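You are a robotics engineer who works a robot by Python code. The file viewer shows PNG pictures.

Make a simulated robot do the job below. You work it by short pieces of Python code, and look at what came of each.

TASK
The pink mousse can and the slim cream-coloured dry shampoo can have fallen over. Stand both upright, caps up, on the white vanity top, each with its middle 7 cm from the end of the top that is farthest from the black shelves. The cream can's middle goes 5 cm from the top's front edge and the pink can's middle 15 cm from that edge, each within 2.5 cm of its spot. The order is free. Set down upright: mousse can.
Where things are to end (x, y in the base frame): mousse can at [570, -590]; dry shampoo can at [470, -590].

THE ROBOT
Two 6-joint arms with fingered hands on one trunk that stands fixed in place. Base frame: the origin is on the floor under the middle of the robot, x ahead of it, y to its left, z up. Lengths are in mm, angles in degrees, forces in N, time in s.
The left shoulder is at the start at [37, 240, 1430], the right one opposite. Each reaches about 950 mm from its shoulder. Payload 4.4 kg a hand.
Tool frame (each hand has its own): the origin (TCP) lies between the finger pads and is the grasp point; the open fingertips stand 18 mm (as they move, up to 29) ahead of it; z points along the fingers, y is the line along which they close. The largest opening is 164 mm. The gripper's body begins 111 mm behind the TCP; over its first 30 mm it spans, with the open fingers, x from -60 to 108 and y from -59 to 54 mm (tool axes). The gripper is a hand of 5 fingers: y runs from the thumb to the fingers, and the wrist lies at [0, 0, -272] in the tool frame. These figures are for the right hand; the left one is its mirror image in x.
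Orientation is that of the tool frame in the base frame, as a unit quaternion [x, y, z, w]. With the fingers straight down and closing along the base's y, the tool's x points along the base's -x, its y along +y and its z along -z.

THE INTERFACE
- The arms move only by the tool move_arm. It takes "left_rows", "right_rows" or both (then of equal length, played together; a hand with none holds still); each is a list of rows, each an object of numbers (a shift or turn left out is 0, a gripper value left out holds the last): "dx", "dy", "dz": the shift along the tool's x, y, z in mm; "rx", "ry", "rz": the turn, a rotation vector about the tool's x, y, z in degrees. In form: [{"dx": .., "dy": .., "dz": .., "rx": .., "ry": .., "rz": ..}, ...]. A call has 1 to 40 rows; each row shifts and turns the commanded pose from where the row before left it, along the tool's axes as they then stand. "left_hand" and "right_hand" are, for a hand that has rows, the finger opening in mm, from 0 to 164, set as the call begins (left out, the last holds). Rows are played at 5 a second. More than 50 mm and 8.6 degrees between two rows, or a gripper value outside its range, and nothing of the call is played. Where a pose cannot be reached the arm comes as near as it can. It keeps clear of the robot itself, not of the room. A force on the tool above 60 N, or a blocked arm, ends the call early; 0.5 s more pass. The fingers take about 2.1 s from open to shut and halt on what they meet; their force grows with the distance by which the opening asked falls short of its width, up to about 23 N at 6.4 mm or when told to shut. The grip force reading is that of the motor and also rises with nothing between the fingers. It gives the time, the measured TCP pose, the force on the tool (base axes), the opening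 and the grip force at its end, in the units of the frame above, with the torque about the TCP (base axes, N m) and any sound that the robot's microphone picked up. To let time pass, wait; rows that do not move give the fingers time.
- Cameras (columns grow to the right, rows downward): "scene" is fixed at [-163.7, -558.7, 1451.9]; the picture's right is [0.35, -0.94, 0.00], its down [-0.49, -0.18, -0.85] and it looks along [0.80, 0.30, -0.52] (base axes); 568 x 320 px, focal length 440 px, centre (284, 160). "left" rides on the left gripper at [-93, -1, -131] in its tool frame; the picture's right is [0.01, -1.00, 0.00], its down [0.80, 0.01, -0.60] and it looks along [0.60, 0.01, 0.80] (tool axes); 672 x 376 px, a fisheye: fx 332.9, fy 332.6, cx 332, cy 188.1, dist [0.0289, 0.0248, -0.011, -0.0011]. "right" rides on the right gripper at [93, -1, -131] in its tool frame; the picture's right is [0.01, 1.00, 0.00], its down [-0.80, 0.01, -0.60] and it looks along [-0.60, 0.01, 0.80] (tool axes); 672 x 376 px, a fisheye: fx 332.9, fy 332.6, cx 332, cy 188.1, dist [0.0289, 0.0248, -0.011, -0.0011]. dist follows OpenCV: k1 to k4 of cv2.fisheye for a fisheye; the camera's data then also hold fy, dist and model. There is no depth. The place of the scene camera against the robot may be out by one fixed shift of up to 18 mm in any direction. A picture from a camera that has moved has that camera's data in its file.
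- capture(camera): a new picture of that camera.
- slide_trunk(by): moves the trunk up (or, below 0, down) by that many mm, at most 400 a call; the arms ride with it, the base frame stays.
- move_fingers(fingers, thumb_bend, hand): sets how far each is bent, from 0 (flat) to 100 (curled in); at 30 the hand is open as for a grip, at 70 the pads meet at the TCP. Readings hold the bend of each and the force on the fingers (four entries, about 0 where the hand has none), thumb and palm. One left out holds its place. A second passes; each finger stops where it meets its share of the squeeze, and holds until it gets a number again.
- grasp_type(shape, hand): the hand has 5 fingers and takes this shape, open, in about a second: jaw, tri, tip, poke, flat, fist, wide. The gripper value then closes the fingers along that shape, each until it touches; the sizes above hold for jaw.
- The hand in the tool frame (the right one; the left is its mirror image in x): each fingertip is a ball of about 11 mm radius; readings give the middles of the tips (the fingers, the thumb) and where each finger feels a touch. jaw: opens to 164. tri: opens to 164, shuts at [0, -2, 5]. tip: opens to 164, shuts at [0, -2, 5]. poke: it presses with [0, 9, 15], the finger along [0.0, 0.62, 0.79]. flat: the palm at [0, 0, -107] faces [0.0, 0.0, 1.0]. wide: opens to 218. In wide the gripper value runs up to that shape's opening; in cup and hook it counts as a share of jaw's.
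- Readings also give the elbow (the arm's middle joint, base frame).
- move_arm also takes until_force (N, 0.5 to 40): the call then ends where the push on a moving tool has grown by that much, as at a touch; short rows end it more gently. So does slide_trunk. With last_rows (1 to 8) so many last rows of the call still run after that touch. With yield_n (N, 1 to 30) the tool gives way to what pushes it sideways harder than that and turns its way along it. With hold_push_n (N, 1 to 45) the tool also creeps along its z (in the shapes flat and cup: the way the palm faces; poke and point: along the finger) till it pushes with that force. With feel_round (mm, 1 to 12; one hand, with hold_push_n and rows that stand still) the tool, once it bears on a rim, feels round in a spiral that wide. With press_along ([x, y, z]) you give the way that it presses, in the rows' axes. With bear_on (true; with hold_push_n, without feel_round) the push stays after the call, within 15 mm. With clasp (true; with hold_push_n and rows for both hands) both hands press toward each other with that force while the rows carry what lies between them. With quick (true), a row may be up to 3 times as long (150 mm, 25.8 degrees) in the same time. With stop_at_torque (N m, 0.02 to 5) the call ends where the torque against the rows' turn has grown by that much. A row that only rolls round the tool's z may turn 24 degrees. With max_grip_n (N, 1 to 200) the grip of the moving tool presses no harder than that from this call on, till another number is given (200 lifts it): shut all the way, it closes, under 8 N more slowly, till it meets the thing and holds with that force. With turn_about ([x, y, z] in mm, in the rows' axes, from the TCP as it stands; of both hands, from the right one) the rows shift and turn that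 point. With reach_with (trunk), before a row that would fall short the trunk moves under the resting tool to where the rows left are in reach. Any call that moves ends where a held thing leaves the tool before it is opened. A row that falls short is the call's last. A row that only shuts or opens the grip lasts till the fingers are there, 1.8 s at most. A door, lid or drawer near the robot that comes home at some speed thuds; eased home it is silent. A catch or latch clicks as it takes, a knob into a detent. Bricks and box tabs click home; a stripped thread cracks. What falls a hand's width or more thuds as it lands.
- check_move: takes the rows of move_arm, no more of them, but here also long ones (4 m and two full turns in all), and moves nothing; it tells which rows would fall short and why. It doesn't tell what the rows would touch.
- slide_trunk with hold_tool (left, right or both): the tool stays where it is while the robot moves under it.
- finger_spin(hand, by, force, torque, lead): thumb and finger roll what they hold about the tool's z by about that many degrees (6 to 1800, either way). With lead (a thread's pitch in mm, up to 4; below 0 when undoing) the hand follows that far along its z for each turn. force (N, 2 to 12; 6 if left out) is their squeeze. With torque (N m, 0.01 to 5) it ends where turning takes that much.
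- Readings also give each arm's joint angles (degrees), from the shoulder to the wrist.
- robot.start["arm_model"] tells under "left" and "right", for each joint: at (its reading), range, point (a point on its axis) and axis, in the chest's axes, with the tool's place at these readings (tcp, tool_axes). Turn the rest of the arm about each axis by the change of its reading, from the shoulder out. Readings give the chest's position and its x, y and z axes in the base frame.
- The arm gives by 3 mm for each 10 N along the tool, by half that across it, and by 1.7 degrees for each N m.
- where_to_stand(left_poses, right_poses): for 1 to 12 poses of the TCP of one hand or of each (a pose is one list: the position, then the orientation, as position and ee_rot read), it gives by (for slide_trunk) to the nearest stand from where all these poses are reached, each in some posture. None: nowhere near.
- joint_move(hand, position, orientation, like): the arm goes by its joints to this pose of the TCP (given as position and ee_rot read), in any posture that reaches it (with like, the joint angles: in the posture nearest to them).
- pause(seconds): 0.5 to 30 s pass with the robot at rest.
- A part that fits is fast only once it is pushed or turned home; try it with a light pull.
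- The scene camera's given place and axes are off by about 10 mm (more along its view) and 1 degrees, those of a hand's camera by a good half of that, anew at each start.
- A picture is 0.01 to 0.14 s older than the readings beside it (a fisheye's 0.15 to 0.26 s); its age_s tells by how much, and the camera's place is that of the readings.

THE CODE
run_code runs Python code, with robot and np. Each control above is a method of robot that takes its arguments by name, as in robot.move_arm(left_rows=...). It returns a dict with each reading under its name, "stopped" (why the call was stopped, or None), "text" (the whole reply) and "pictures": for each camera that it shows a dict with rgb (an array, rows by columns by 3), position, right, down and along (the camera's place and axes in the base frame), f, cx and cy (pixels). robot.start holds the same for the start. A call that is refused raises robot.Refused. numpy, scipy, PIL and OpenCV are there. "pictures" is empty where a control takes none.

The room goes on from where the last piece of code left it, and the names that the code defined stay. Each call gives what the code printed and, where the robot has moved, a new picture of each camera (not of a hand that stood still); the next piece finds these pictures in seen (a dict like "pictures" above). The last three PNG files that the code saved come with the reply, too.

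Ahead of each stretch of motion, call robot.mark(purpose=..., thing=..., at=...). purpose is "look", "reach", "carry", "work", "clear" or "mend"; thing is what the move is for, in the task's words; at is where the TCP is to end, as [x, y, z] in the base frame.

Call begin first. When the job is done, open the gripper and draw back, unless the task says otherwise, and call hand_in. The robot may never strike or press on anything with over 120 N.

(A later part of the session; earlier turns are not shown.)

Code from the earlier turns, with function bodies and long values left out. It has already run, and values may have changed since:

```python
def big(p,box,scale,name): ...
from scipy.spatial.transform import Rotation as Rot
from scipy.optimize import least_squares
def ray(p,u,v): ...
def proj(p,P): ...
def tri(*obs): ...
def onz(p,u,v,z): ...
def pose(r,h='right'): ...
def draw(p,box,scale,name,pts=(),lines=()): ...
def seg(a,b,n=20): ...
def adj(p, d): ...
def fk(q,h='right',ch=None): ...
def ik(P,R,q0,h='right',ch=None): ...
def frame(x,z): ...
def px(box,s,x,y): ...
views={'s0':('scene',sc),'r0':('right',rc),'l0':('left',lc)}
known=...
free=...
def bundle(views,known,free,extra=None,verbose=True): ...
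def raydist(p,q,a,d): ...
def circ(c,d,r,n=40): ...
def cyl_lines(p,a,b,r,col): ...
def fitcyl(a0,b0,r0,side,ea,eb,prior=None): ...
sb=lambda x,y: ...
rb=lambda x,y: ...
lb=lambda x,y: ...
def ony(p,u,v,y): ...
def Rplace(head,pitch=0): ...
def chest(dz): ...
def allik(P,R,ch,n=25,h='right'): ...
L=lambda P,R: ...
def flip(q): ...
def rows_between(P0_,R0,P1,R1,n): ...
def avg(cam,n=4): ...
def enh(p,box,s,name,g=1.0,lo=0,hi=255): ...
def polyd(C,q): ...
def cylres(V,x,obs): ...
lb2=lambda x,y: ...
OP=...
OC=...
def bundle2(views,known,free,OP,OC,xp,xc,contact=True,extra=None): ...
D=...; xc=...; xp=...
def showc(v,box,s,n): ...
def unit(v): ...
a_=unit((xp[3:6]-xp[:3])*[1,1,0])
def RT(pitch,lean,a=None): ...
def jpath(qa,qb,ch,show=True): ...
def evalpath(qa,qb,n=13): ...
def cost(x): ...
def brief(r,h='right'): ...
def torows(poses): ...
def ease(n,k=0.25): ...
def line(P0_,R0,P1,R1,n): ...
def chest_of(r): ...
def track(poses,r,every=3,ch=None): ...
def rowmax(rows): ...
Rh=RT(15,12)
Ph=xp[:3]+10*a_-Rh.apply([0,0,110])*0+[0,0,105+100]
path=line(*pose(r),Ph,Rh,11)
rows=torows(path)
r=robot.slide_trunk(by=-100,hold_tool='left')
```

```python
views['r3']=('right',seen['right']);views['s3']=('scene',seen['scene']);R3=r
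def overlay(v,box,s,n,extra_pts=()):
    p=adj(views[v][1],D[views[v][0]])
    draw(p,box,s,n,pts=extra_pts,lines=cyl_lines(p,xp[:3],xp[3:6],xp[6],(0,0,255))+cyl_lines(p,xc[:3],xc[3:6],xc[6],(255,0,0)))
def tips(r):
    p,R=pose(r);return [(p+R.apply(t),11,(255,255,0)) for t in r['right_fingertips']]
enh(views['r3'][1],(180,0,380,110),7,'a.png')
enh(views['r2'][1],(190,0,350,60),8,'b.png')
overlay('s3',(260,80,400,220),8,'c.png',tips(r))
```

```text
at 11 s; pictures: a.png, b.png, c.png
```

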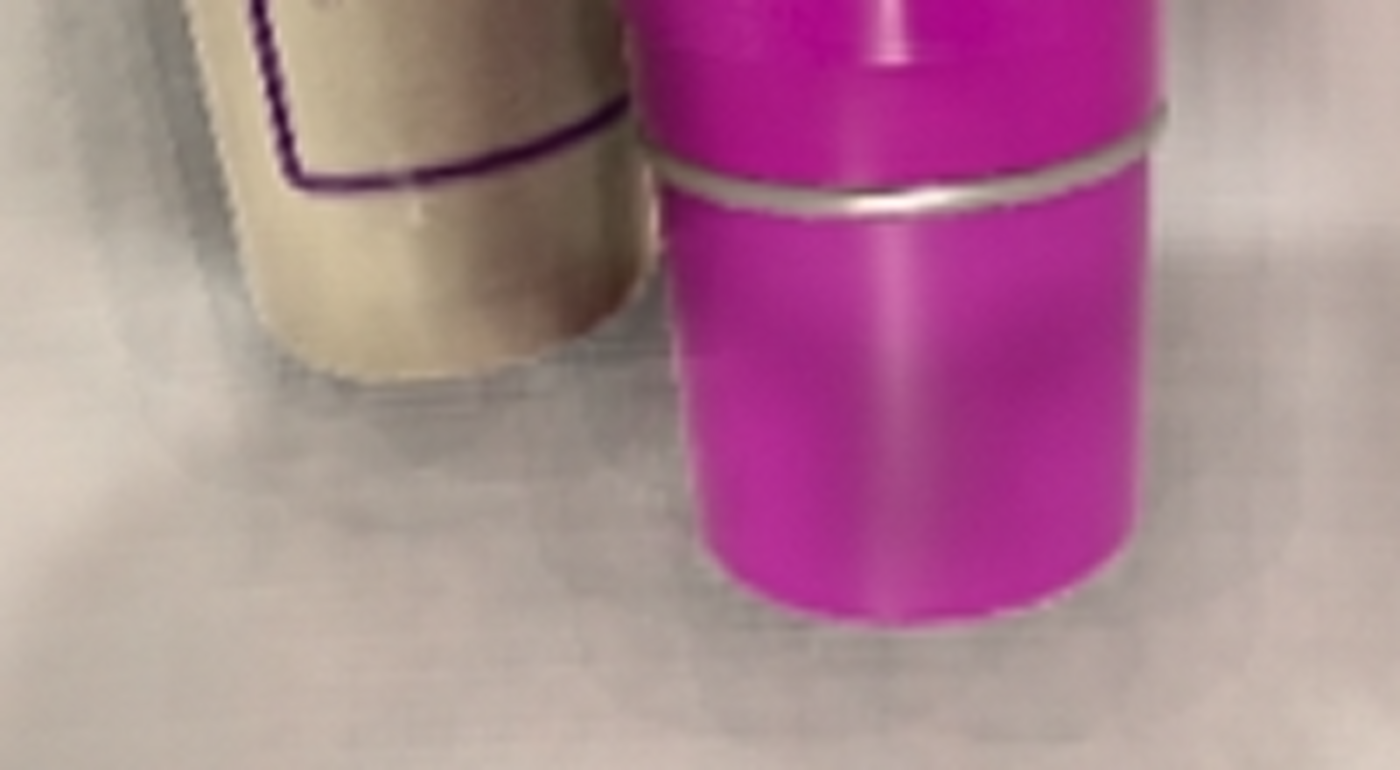

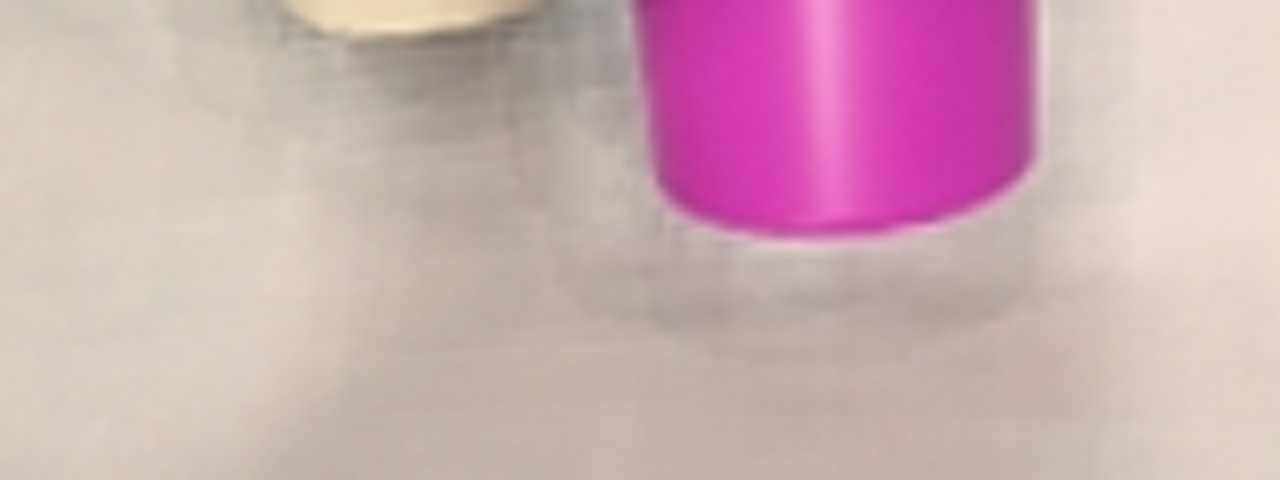

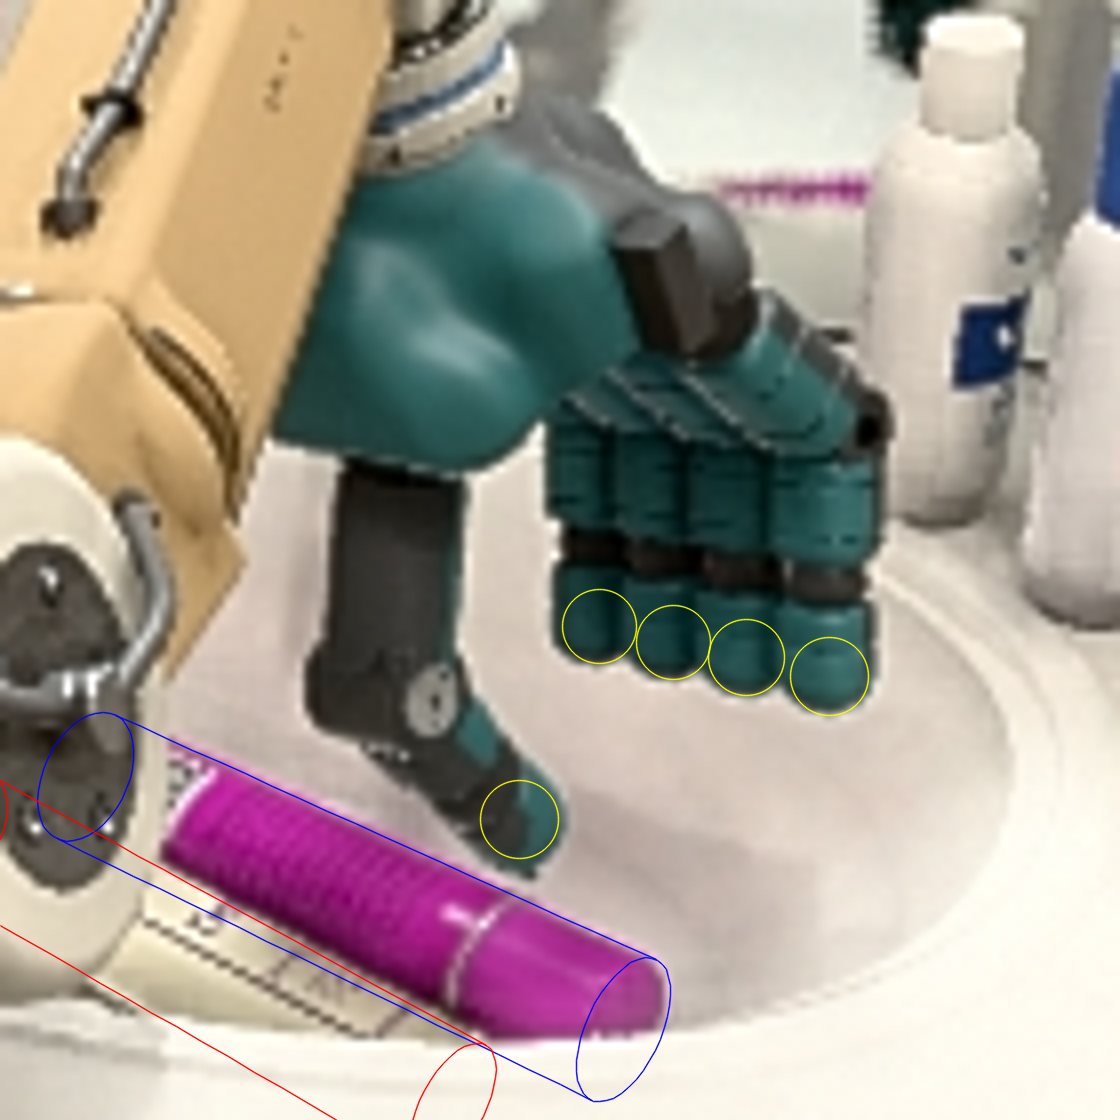

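```python
def cylres(V,x,obs):
    a,b,r=x[:3],x[3:6],x[6];d=(b-a)/np.linalg.norm(b-a);res=[];rc_=r-obs.get('dcap',0)
    for key,rr in(('side',r),('capside',rc_)):
        for v,q in obs.get(key,[]):
            p=V[v];o,w=ray(p,*q);M=np.linalg.lstsq(np.stack([w,-d],1),a-o,rcond=None)[0][0]
            res.append((raydist(p,q,a,d)-rr)*p['f']/M)
    for key,c,rr in(('cap',a,rc_),('base',b,r),('ring',a+d*x[7],r)):
        for v,q in obs.get(key,[]): res.append(polyd(proj(V[v],circ(c,d,rr,60)),np.array(q)))
    return np.array(res)
h3=lambda x,y:(180+x/7,y/7);h2=lambda x,y:(190+x/8,y/8);c3=lambda x,y:(260+x/8,80+y/8)
OP2=dict(OP);OC2=dict(OC);OP2['dcap']=0.8
OP2['side']=[o for i,o in enumerate(OP['side']) if i not in(3,4,7,8)]+[('r3',h3(622,20)),('r3',h3(1162,20)),('r3',h3(632,100))]
OP2['capside']=[OP['side'][i] for i in(3,4,7,8)]+[('r3',h3(662,230)),('r3',h3(695,500)),('r3',h3(1150,200)),('r3',h3(1138,490)),('r2',h2(634,20)),('r2',h2(650,160)),('r2',h2(1037,20)),('r2',h2(1036,140))]
OP2['cap']=OP['cap']+[('r3',h3(900,626)),('r3',h3(760,592)),('r3',h3(1070,587)),('r2',h2(815,240)),('r2',h2(690,213)),('r2',h2(980,203))]
OP2['ring']=OP['ring']+[('r3',h3(860,203)),('r3',h3(700,182)),('r3',h3(1090,165))]
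OC2['side']=OC['side']+[('r3',h3(190,20)),('r3',h3(218,150)),('r3',h3(248,280)),('r3',h3(648,230))]
OC2['base']=OC['base']+[('r3',h3(400,382)),('r3',h3(290,350)),('r3',h3(540,348)),('r3',h3(620,300)),('r2',h2(380,40)),('r2',h2(500,22)),('r2',h2(300,18))]
free2=dict(free)
free2['FR']=free['FR']+[('r1',(83,305)),('r2',(250.5,268.5)),('r3',(262,330))]
free2['label corner']=[('r3',h3(297,183)),('r0',rb(650,402))]
p3,Q3=pose(R3)
known2=known+[('s0',p3+Q3.apply(R3['right_fingertips'][3]),c3(828,668),1.0),('s0',p3+Q3.apply(R3['right_fingertips'][0]),c3(594,624),1.0),('s0',p3+Q3.apply(R3['right_fingertips'][4]),c3(518,824),1.0)]
D,V,zt,xp,xc,X=bundle2(views,known2,free2,OP2,OC2,xp,xc)
print([np.round(proj(V[v],X['FR'])[0]-q,1) for v,q in free2['FR']],X['FR'])
overlay('r3',(0,0,672,376),2,'a.png',tips(R3))
overlay('r3',(180,0,380,110),6,'b.png')
```

```text
cost 42.5 192 ztop 876.3 2.0
scene [2.27, 8.58, 7.38, -0.37, -0.33, 0.13]
right [-1.65, 0.17, -2.3, 0.2, -0.1, -0.53]
left [0.9, 5.82, -1.93, -0.18, 0.53, 0.1]
pink [ 649.1 -386.3  797.2  731.7 -183.7  786.5   23.9   44.1] len 219.0 sd [1.  0.8 2.  2.1 1.7 2.5 0.2 0.5]
  res [-0.1  0.1  0.  -0.5 -0.1 -0.9 -0.7 -0.7 -0.3 -0.4  1.2  1.   1.   0.2 -0.6  0.4  0.5 -0.1 -0.6  1.   0.1  0.5  0.3  0.1 -0.4  0.2 -0.7 -0.1  0.1
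 -1.  -0.9 -0.4  0.9  0.  -0.7  0.4  0.6  0.3  0.  -0.4  0.8  1.5  0.2  0.6 -0.2  0.2 -0.5  0.5  0.4  0.3 -0.1 -0.2  0.1]
cream [ 692.3 -155.3  784.2  617.4 -346.3  780.8   20.2   37. ] len 205.2 sd [2.4 2.  2.9 1.1 1.  2.2 0.3 1.9]
  res [-1.3  0.3 -0.6  0.1  0.4  0.   0.2  0.1  0.8  0.4 -0.   0.2  0.2  0.1 -0.   0.   1.2  0.7 -0.   0.7 -1.1 -0.1 -0.5  0.7  0.4 -0.4  0.2 -0.2  0.2
  0.4 -0.  -0.4]
cream end along 25.8 offset [-41.5  16.1 -15.1] 47.0
cream end along 230.5 offset [-43.8  17.8  -1.7] 47.3
[array([ 0.3, -0.7]), array([0.1, 0.2]), array([-0.5,  1.5]), array([ 3. , -0.2]), array([-2.8, -0.3])] [ 426.3 -660.8  876.1]
at 11 s; pictures: a.png, b.png
```

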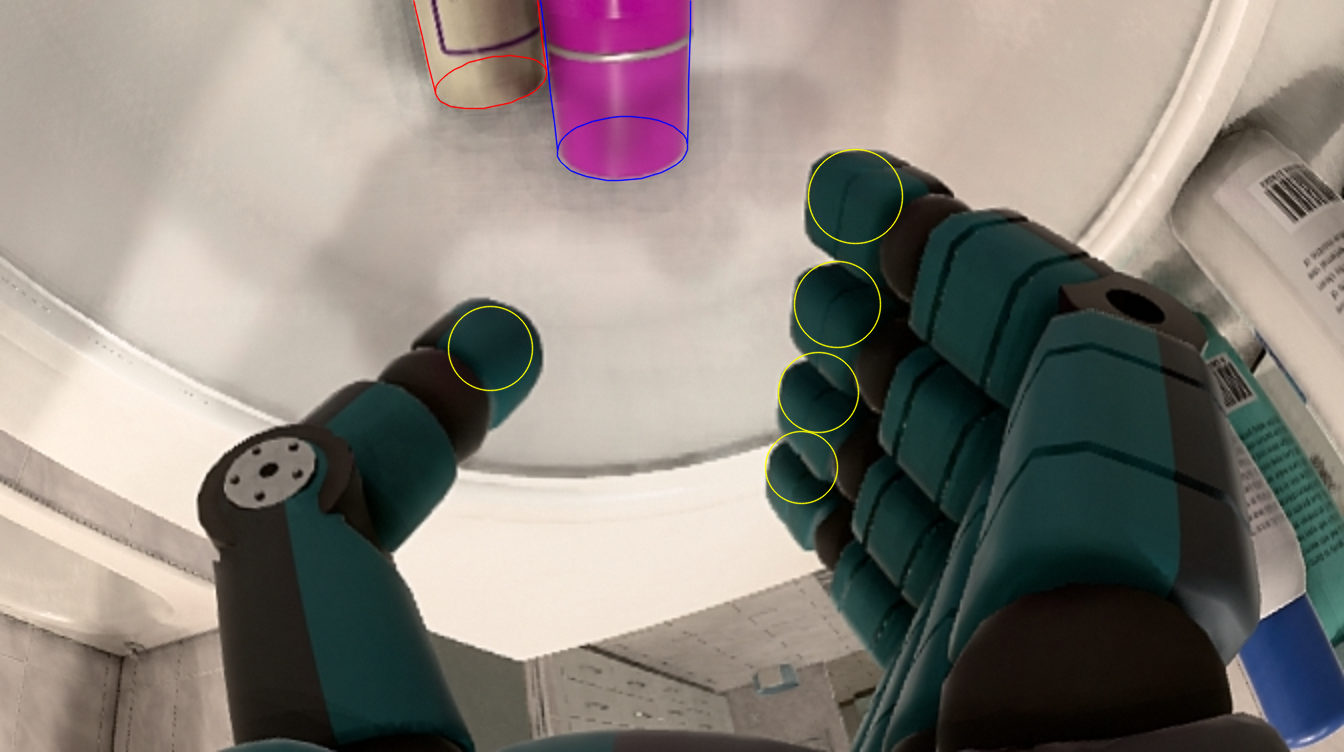

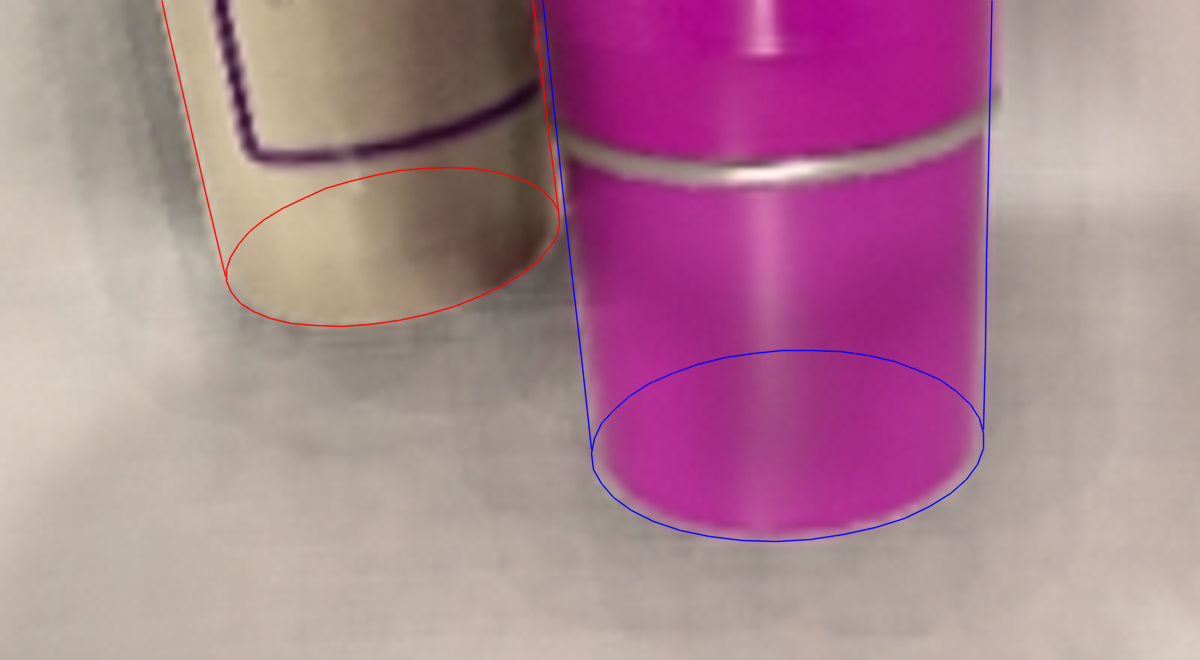

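```python
e0=lambda x,y:(180+x/7,110+y/7);f0=lambda x,y:(340+x/7,90+y/7)
rim=[('s0',e0(*q)) for q in[(135,370),(200,240),(350,165),(700,140),(1100,215),(1350,330),(1448,460),(1380,600),(1200,680),(900,712),(600,660),(300,550)]]+[('r0',f0(*q)) for q in[(207,750),(250,530),(420,370),(670,225),(960,155),(270,920),(450,1070),(700,1135)]]+[('r3',(290,238)),('r3',(100,200)),('r3',(578,70)),('r3',(607,0)),('r3',(380,225))]
PR=np.array([onz(V[v],*q,zt+1) for v,q in rim])
s=least_squares(lambda x:(np.hypot((PR[:,0]-x[0])/x[2],(PR[:,1]-x[1])/x[3])-1)*190,[675,-262,160,222]);EL=s.x;print(EL,s.fun)
def rho(P): P=np.atleast_2d(P);return np.hypot((P[:,0]-EL[0])/EL[2],(P[:,1]-EL[1])/EL[3])
for name,obs in(('outer',[('s0',e0(*q)) for q in[(290,370),(400,322),(620,290),(1050,340),(1220,420),(1350,530)]]+[('r0',f0(*q)) for q in[(283,660),(303,752),(400,858)]]),('inner',[('s0',e0(*q)) for q in[(900,465),(1060,512),(1160,600)]]+[('r0',f0(*q)) for q in[(480,690),(520,735),(620,775),(760,800),(920,800)]])):
    for z in(770,790,810,830,850): print(name,z,np.round([rho(onz(V[v],*q,z))[0] for v,q in obs],2).tolist())
for n,c,d,rr in(('pinkcap',xp[:3],xp[3:6]-xp[:3],22.7),('pinkbase',xp[3:6],xp[3:6]-xp[:3],24),('creamcap',xc[:3],xc[3:6]-xc[:3],20),('creambase',xc[3:6],xc[3:6]-xc[:3],20.3)):
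    C=circ(c,d,rr,72);Dn=(zt-C[:,2])/np.sqrt(1-rho(C)**2);i=Dn.argmax();print(n,C[i],round(rho(C[i])[0],2),'D',Dn[i].round(1))
```

```text
[ 673.  -259.3  168.6  230.8] [-2.8  0.8  6.6 -1.1 -8.4 -3.2 -1.4 -0.6  1.2  3.1 -5.8 -6.4 -3.1  1.9 -1.   0.7 -0.1 -3.3  0.2 -0.8  1.4  8.2  7.9  3.7  0.3]
outer 770 [1.21, 1.3, 1.36, 1.37, 1.26, 1.13, 0.9, 0.97, 1.05]
outer 790 [1.08, 1.13, 1.17, 1.19, 1.11, 1.03, 0.88, 0.93, 0.98]
outer 810 [0.95, 0.97, 0.99, 1.01, 0.97, 0.95, 0.88, 0.9, 0.92]
outer 830 [0.85, 0.83, 0.8, 0.84, 0.85, 0.89, 0.88, 0.88, 0.87]
outer 850 [0.78, 0.7, 0.62, 0.68, 0.75, 0.87, 0.89, 0.87, 0.83]
inner 770 [0.71, 0.73, 0.68, 0.69, 0.72, 0.7, 0.69, 0.7]
inner 790 [0.55, 0.61, 0.62, 0.67, 0.67, 0.64, 0.61, 0.6]
inner 810 [0.39, 0.51, 0.6, 0.65, 0.64, 0.58, 0.53, 0.5]
inner 830 [0.26, 0.45, 0.62, 0.64, 0.62, 0.54, 0.45, 0.39]
inner 850 [0.2, 0.45, 0.68, 0.65, 0.61, 0.52, 0.4, 0.3]
pinkcap [ 648.2 -387.1  774.5] 0.57 D 124.2
pinkbase [ 736.7 -187.   763.2] 0.49 D 129.8
creamcap [ 692.8 -155.2  764.2] 0.47 D 126.7
creambase [ 612.9 -344.2  761.1] 0.51 D 134.2
at 11 s; pictures: none, as the robot has not moved
```

```python
def toolray(v,r,q,xpl):
    p,R=pose(r);o,d=ray(adj(views[v][1],D['right']),*q);o=R.inv().apply(o-p);d=R.inv().apply(d);return o+d*(xpl-o[0])/d[0]
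print('thumb disc',toolray('r3',R3,(134,235),15),'thumb back',toolray('r3',R3,(99,250),5),toolray('r3',R3,(152,208),0),toolray('r3',R3,(206,172),0))
print('index disc',toolray('r3',R3,(568,152),55),'back',toolray('r3',R3,(600,165),48),toolray('r3',R3,(630,290),48),toolray('r3',R3,(510,106),43),toolray('r3',R3,(470,90),43))
def floorz(P):
    q=rho(P);e=zt-128*np.sqrt(np.maximum(0,1-np.minimum(q,1)**2));l=np.interp(q,[0,.7,.88,1,1.02],[740,770,824,876,880])
    return np.where(q<.75,np.maximum(e,l),np.where(q<.88,np.maximum(e,l),l))
gx,gy=np.meshgrid(np.arange(420,900,3.),np.arange(-660,0,3.));G=np.stack([gx.ravel(),gy.ravel()],1);G=np.c_[G,floorz(G)]
from scipy.spatial import cKDTree
GT=cKDTree(G)
def cyld(P,c,r=None):
    a,b=c[:3],c[3:6];r=r or c[6];Ln=np.linalg.norm(b-a);d=(b-a)/Ln;w=P-a;s=w@d;rad=np.linalg.norm(w-np.outer(s,d),axis=1)-r;axd=np.maximum(-s,s-Ln)
    return np.where((rad>0)&(axd>0),np.hypot(rad,axd),np.maximum(rad,axd))
FAU=[np.r_[779,-259,924,900,-259,925,14],np.r_[796,-259,962,900,-259,965,14]]
def handS(op=61):
    T=[];yt=-(op/2+14);yf=op/2+11
    for s in np.linspace(0,1,5): T.append([0,yt+(-72-yt)*s,3.7+(-44-3.7)*s,14+3*s,0])
    T+=[[0,-55,-80,17,0]]
    for k,x in enumerate((43,14,-14,-43)):
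        for s in np.linspace(0,1,5): T.append([x,yf+(72-yf)*s,6+(-48-6)*s,11.5+3*s,1])
        T+=[[x,58,-80,15,1],[x,42,-110,17,1]]
    T+=[[93,0,-131,22,2],[35,25,-135,30,2],[-35,25,-135,30,2],[30,-29,-130,30,2],[-25,-20,-130,32,2]]
    return np.array(T)
def clear(P,R,op=61,cans=()):
    H=handS(op);W=P+R.apply(H[:,:3]);rr=H[:,3];b=GT.query(W)[0]*np.sign(W[:,2]-floorz(W))-rr
    f=np.minimum(cyld(W,FAU[0]),cyld(W,FAU[1]))-rr
    return dict(bowl=(round(b.min()),int(b.argmin())),tap=round(f.min()),**{n:round((cyld(W,c)-rr).min(),1) for n,c in cans})
a_=unit((xp[3:6]-xp[:3])*[1,1,0]);n_=np.array([a_[1],-a_[0],0]);O=xp[:3].copy()
TH=np.array([-0.2,-44.6,3.7])
def byThumb(ax,lat,z,pitch,lean,yaw=0):
    R=Rot.from_euler('z',yaw,degrees=True)*RT(pitch,lean);T=O+ax*a_+lat*n_;T[2]=z
    return T-R.apply(TH),R
WP=[(7,-42,850,15,12,0),(7,-42,795,15,12,0),(9,-28,794,15,12,0),(14,-16,794,14,11,1),(27,-10,794,12,10,3),(50,-10,793,7,9,5),(70,-10,792,3,7,6)]
q=np.array(r['right_joint angles'])
print('now thumb',(lambda T:(round((T-O)@a_,1),round((T-O)@n_,1),T[2]))(p3+Q3.apply(TH)))
for w in WP:
    P,R=byThumb(*w);q,e=ik(P,R,q,ch=chest_of(r));print(w,P,clear(P,R,cans=(('cream',xc),('pink',xp))),q,round(e,1),'tips z',(P+R.apply(R3['right_fingertips']))[:,2])
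```

```text
thumb disc [ 15.  -72.  -58.5] thumb back [  5.  -93.5 -59. ] [  0.  -84.4 -25.9] [  0.  -66.2   4.6]
index disc [ 55.   68.1 -61.1] back [ 48.   90.6 -55.4] [  48.    61.8 -105.5] [43.  83.2  3.1] [43.  68.5 20.5]
now thumb (np.float64(5.2), np.float64(-48.4), np.float64(891.7353622329574))
(7, -42, 850, 15, 12, 0) [ 653.  -379.1  862.7] {'bowl': (38, 27), 'tap': 76, 'cream': np.float64(38.1), 'pink': np.float64(29.7)} [ 43.4  16.2   0.   55.7  -2.  -93.6  25.1] 0.0 tips z [855.5 862.3 869.4 875.9 850. ]
(7, -42, 795, 15, 12, 0) [ 653.  -379.1  807.7] {'bowl': (7, 0), 'tap': 77, 'cream': np.float64(0.4), 'pink': np.float64(4.0)} [ 43.8  14.7   0.   45.7  -3.1 -84.1  26.5] 0.0 tips z [800.5 807.3 814.4 820.9 795. ]
(9, -28, 794, 15, 12, 0) [ 666.7 -382.5  806.7] {'bowl': (5, 27), 'tap': 63, 'cream': np.float64(-1.6), 'pink': np.float64(-9.9)} [ 47.8  15.1   0.   37.8  -2.8 -80.2  26.5] 0.0 tips z [799.5 806.3 813.4 819.9 794. ]
(14, -16, 794, 14, 11, 1) [ 680.2 -381.9  806. ] {'bowl': (2, 27), 'tap': 51, 'cream': np.float64(-1.8), 'pink': np.float64(-21.8)} [ 53.3  15.7   0.   26.9  -0.8 -74.9  24.8] 0.0 tips z [798.6 805.  811.7 817.7 794. ]
(27, -10, 794, 12, 10, 3) [ 691.3 -370.8  805.3] {'bowl': (5, 27), 'tap': 45, 'cream': np.float64(-0.2), 'pink': np.float64(-27.8)} [ 61.1  15.8   0.   11.3   2.  -66.6  21.7] 0.0 tips z [798.5 804.  809.7 814.8 794. ]
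(50, -10, 793, 7, 9, 5) [ 700.5 -348.4  803.6] {'bowl': (10, 27), 'tap': 32, 'cream': np.float64(-0.5), 'pink': np.float64(-27.8)} [ 61.9  16.    0.   10.1   7.9 -64.8  16.9] 1.7 tips z [799.6 802.6 806.  808.7 793. ]
(70, -10, 792, 3, 7, 6) [ 708.5 -329.5  801.1] {'bowl': (8, 27), 'tap': 18, 'cream': np.float64(-0.6), 'pink': np.float64(-27.8)} [ 62.   16.2   0.   10.1  12.9 -64.4  13.6] 8.6 tips z [798.5 799.6 801.1 801.7 792. ]
at 11 s; pictures: none, as the robot has not moved
```

```python
def chest_of(r,dz=0):
    ch=(np.array(r['chest position']),np.array(r['chest axes']).T)
    off=np.array(r['right_position'])-fk(r['right_joint angles'],ch=ch)[0]
    return (ch[0]+off+[0,0,dz],ch[1])
print(chest_of(r)[0]-r['chest position'])
for dz in(0,-40,-60):
    q=np.array(r['right_joint angles']);print('dz',dz)
    for w in WP[3:]:
        P,R=byThumb(*w);q,e=ik(P,R,q,ch=chest_of(r,dz));print(w,q,round(e,1))
poses=[pose(r)]
for w in WP:
    P,R=byThumb(*w);poses+=line(*poses[-1],P,R,2)[1:]
print(robot.check_move(right_rows=torows(poses))['text'])
l1=V['l0']
J=np.array([onz(l1,*lb(*q),930) for q in[(485,420),(520,310),(620,210),(760,158),(880,200),(930,350),(880,560),(760,660),(640,686),(545,660)]])
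s=least_squares(lambda x:np.hypot(J[:,0]-x[0],J[:,1]-x[1])-x[2],[676,72,50]);print('jar',s.x,s.fun)
pl2,Rl2=pose(r,'left');T=pl2+Rl2.apply(r['left_fingertips'][4]);print('left thumb',T,'gap',np.hypot(*(T[:2]-s.x[:2]))-s.x[2]-14)
```

```text
[ 5.4 -2.1 -7.3]
dz 0
(14, -16, 794, 14, 11, 1) [ 50.3  15.7   0.   34.3  -0.9 -79.3  24.7] 0.0
(27, -10, 794, 12, 10, 3) [ 53.9  15.8   0.   27.5   1.7 -75.6  22. ] 0.0
(50, -10, 793, 7, 9, 5) [ 55.5  16.    0.   24.6   7.4 -73.2  18.1] 0.0
(70, -10, 792, 3, 7, 6) [ 62.5  16.2   0.   10.1  12.9 -66.   13.7] 3.0
dz -40
(14, -16, 794, 14, 11, 1) [ 48.7  16.7   0.   44.1  -0.2 -87.5  23.8] 0.0
(27, -10, 794, 12, 10, 3) [ 51.4  16.8   0.   39.4   2.3 -85.   21.4] 0.0
(50, -10, 793, 7, 9, 5) [ 52.5  17.    0.   37.6   7.8 -83.1  18.5] 0.0
(70, -10, 792, 3, 7, 6) [ 56.6  17.2   0.   29.4  12.6 -79.7  15.7] 0.0
dz -60
(14, -16, 794, 14, 11, 1) [ 48.6  17.3   0.   47.7   0.3 -90.9  23.4] 0.0
(27, -10, 794, 12, 10, 3) [ 51.   17.3   0.   43.4   2.7 -88.6  21.1] 0.0
(50, -10, 793, 7, 9, 5) [ 52.1  17.6   0.   41.7   8.1 -86.9  18.6] 0.0
(70, -10, 792, 3, 7, 6) [ 55.5  17.8   0.   34.8  12.8 -84.1  16.3] 0.0
right hand would fall short: row 13, 14 (row 13: the arm is stretched; short by 9.0 mm and 2.0 degrees; the last pose is in reach with the trunk moved by -50.0 mm; with reach_with the robot looks for a place from which the rows are in reach)
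right fingertips at the last pose, as now bent (base frame): [[762.0, -300.0, 799.0], [754.0, -327.0, 800.0], [746.0, -354.0, 801.0], [738.0, -382.0, 803.0], [667.0, -317.0, 793.0]]
jar [669.1  61.2  53.7] [-0.1  2.3  0.4 -0.7 -0.6 -2.6  3.8  0.9 -2.  -1.5]
left thumb [653.1 145.  978.1] gap 17.6023977459745
at 11 s; pictures: scene
```

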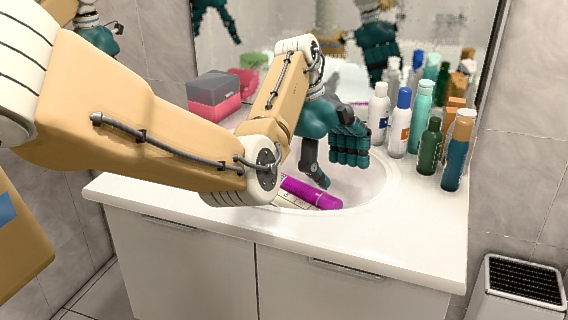

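```python
robot.mark(purpose='reach',thing='pink mousse can',at=[653,-379,808])
r=robot.slide_trunk(by=-50);brief(r);print(r['left_position'],r['left_force'],r['left_finger forces'])
```

```text
t 12.2 stopped None
  position [646.5, -377.4, 855.3]
  ee_rot [0.829, 0.533, -0.052, 0.158]
  force [-0.5, 0.0, -0.2]
  torque [0.02, 0.0, 0.04]
  grip_width 61.2
  grasp_force 0.2
  bend [55.0, 55.0]
  finger forces [0.1, 0.0, 0.1, 0.1, 0.0, 0.0]
  fingertips [[42.3, 42.0, 5.6], [13.8, 42.1, 6.0], [-13.8, 41.5, 5.8], [-42.9, 41.6, 6.7], [-0.2, -44.6, 3.7]]
  joint angles [42.3, 17.7, 0.0, 67.3, -1.0, -103.5, 24.9]
[653.9, 242.1, 931.7] [-1.3, -0.8, -0.1] [0.0, 0.0, 0.0, 0.0, 0.0, 0.1]
at 12 s; pictures: scene, right, left
```

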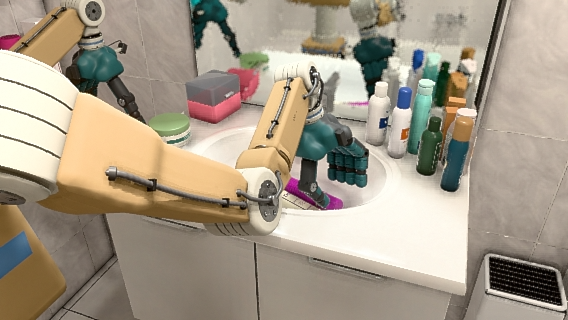

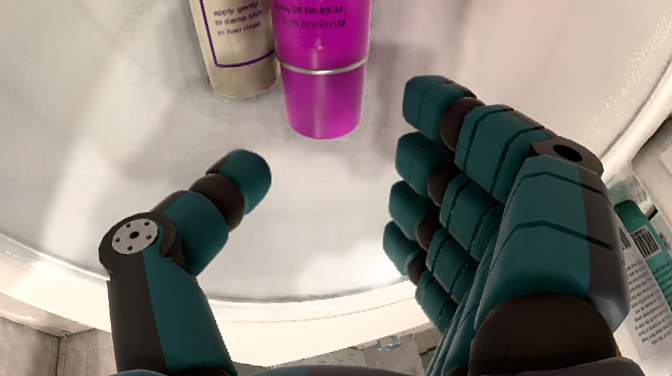

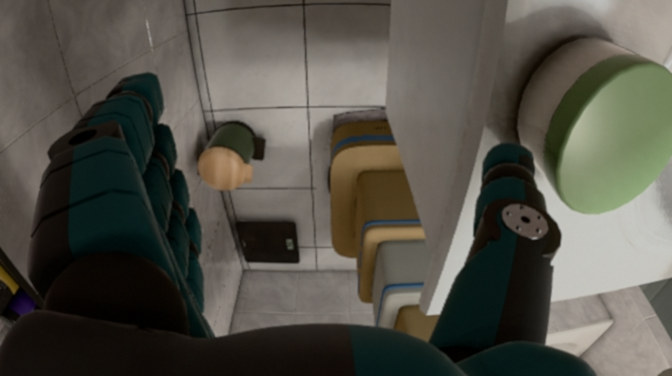

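```python
views['r4']=('right',seen['right']);R4=r
overlay('r4',(170,0,400,200),6,'a.png',tips(r))
enh(views['r4'][1],(170,0,400,150),6,'b.png')
```

```text
at 12 s; pictures: a.png, b.png
```

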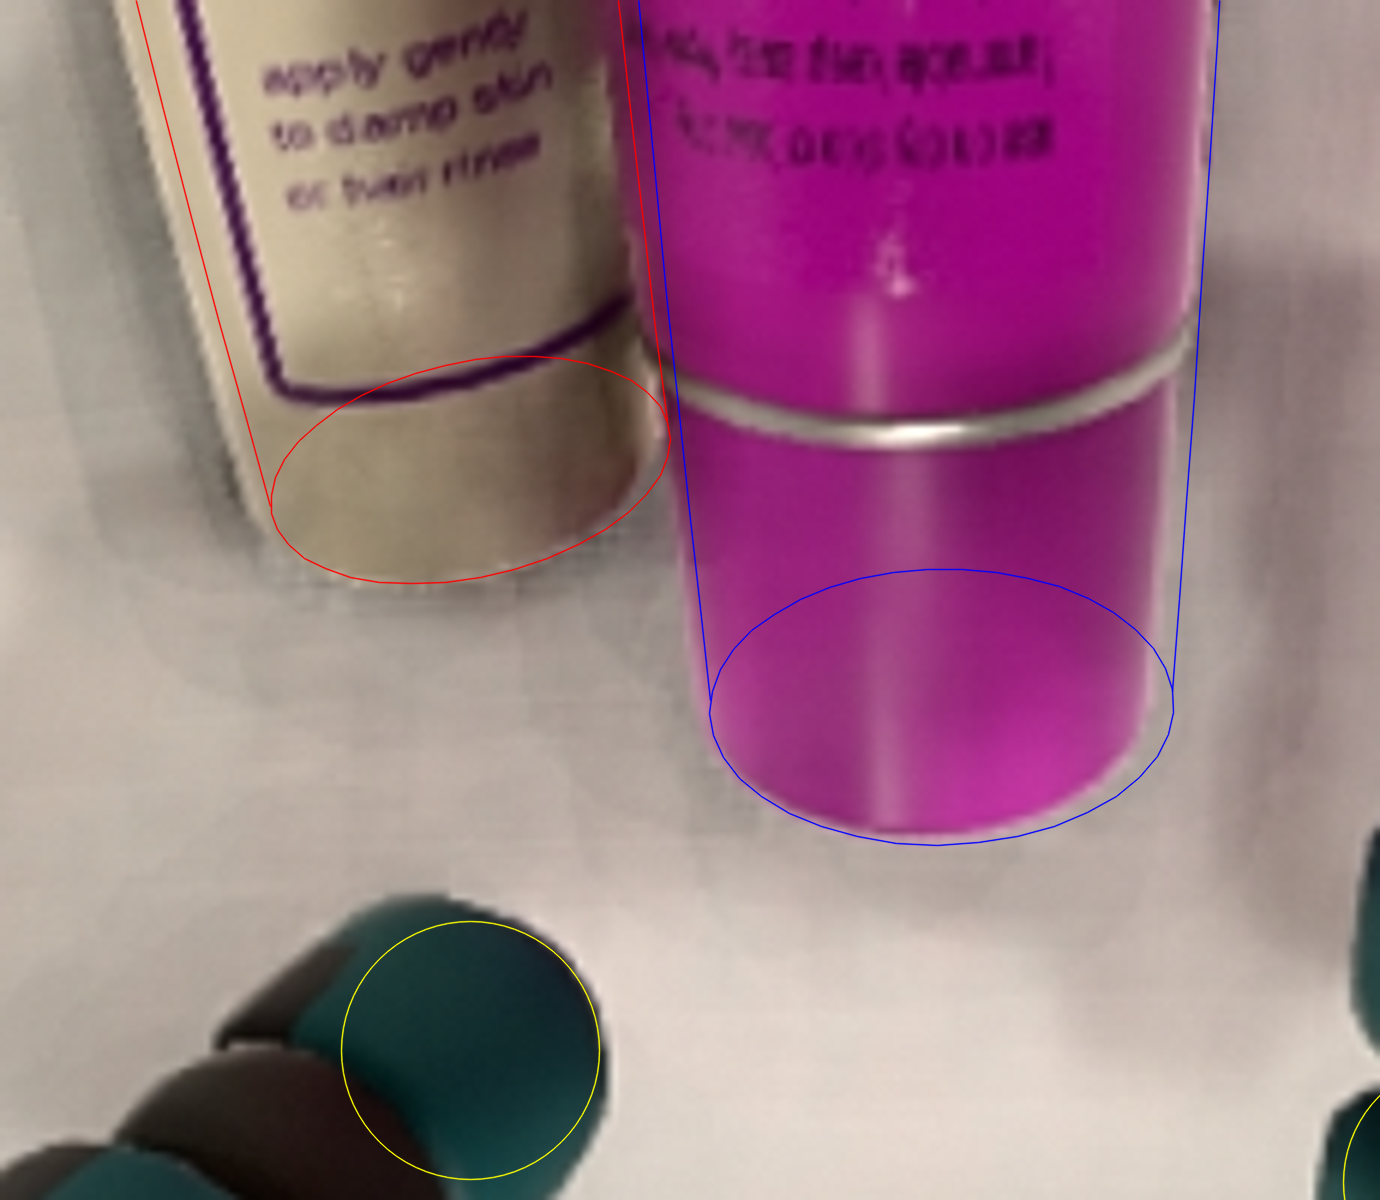

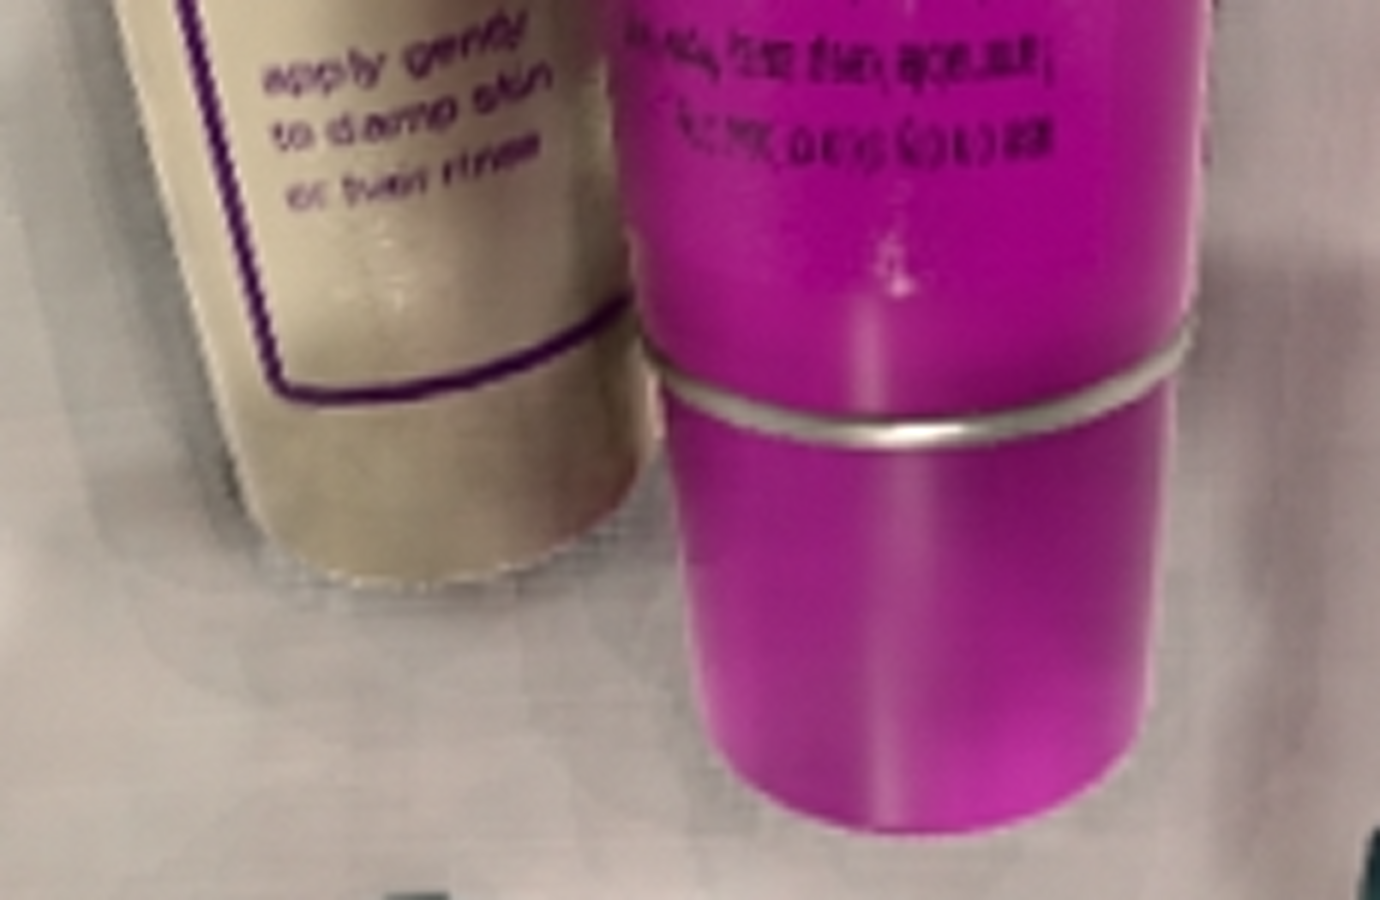

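```python
from scipy.interpolate import PchipInterpolator
O=xp[:3]-2*n_
def thumbpar(r):
    p,R=pose(r);T=p+R.apply(TH);return (T-O)@a_,(T-O)@n_,T[2]
print(thumbpar(r))
def thumbpath(r,W,step):
    W=np.array(W,float);s=np.r_[0,np.cumsum(np.linalg.norm(np.diff(W[:,:3],axis=0),axis=1))]
    f=PchipInterpolator(s,W);n=int(np.ceil(s[-1]/step))
    return [pose(r)]+[byThumb(*f(t)) for t in np.linspace(0,s[-1],n+1)[1:]]
W1=[(*thumbpar(r),15,12,0),(5,-43,815,15,12,0),(5,-41,797,15,12,0),(6,-36,794.5,15,12,0),(8,-27,794,15,12,0),(13,-15,794,14,11,1),(27,-9,794,12,10,3)]
path=thumbpath(r,W1,5);rows=torows(path);print(len(rows),rowmax(rows))
print(robot.check_move(right_rows=rows)['text'])
robot.mark(purpose='reach',thing='pink mousse can',at=[round(float(v)) for v in path[-1][0]])
r=robot.move_arm(right_rows=rows,until_force=8);brief(r);print(thumbpar(r));print(r['text'][-300:])
```

```text
(np.float64(6.653599591760578), np.float64(-46.70754353756619), np.float64(842.6353622329574))
18 (np.float64(6.255898247854352), np.float64(1.1973960218388513))
every row is in reach
right fingertips at the last pose, as now bent (base frame): [[746.0, -347.0, 798.0], [736.0, -374.0, 803.0], [726.0, -399.0, 809.0], [715.0, -426.0, 815.0], [649.0, -358.0, 794.0]]
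t 15.8 stopped stopped in row 15 (right hand): the force on the tool changed by as much as was asked; the commanded pose now lies on the row's line, as far along as the tool got
  position [670.6, -382.3, 809.7]
  ee_rot [0.826, 0.538, -0.052, 0.161]
  force [-0.2, 2.6, 1.7]
  torque [-0.08, -0.02, 0.05]
  grip_width 61.9
  grasp_force 0.1
  bend [55.0, 55.0]
  finger forces [0.0, 0.1, 0.1, 2.5, 0.1, 0.0]
  fingertips [[42.3, 42.0, 5.6], [13.8, 42.1, 6.0], [-13.8, 41.5, 5.8], [-42.9, 41.6, 6.7], [0.1, -46.3, 3.6]]
  joint angles [45.6, 16.5, 0.0, 53.2, -2.2, -92.5, 25.2]
(np.float64(10.652903531283775), np.float64(-22.48974511837742), np.float64(796.8999005343157))
n, up): [-525.0, 216.0]
chest position: [13.3, -0.2, 1273.4]
chest axes: [[0.9998, 0.0, -0.0222], [0.0, 1.0, 0.0], [0.0222, 0.0, 0.9998]]
stopped in row 15 (right hand): the force on the tool changed by as much as was asked; the commanded pose now lies on the row's line, as far along as the tool got
at 16 s; pictures: scene, right
```

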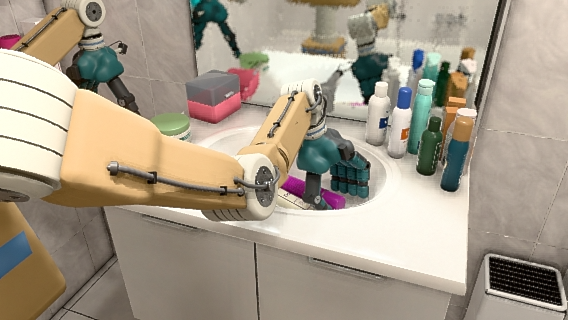

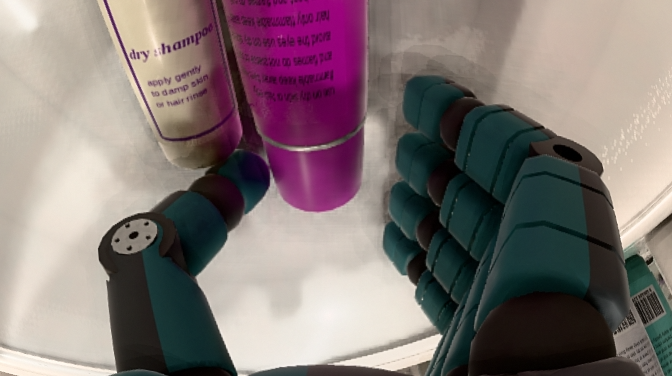

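```python
views['r5']=('right',seen['right']);R5=r
overlay('r5',(80,0,420,260),4,'a.png',tips(r))
enh(views['r5'][1],(90,0,390,230),5,'b.png',0.7)
views['s5']=('scene',seen['scene']);overlay('s5',(260,140,390,230),9,'c.png',tips(r))
print(clear(*pose(r)))
```

```text
{'bowl': (7, 27), 'tap': 59}
at 16 s; pictures: a.png, b.png, c.png
```

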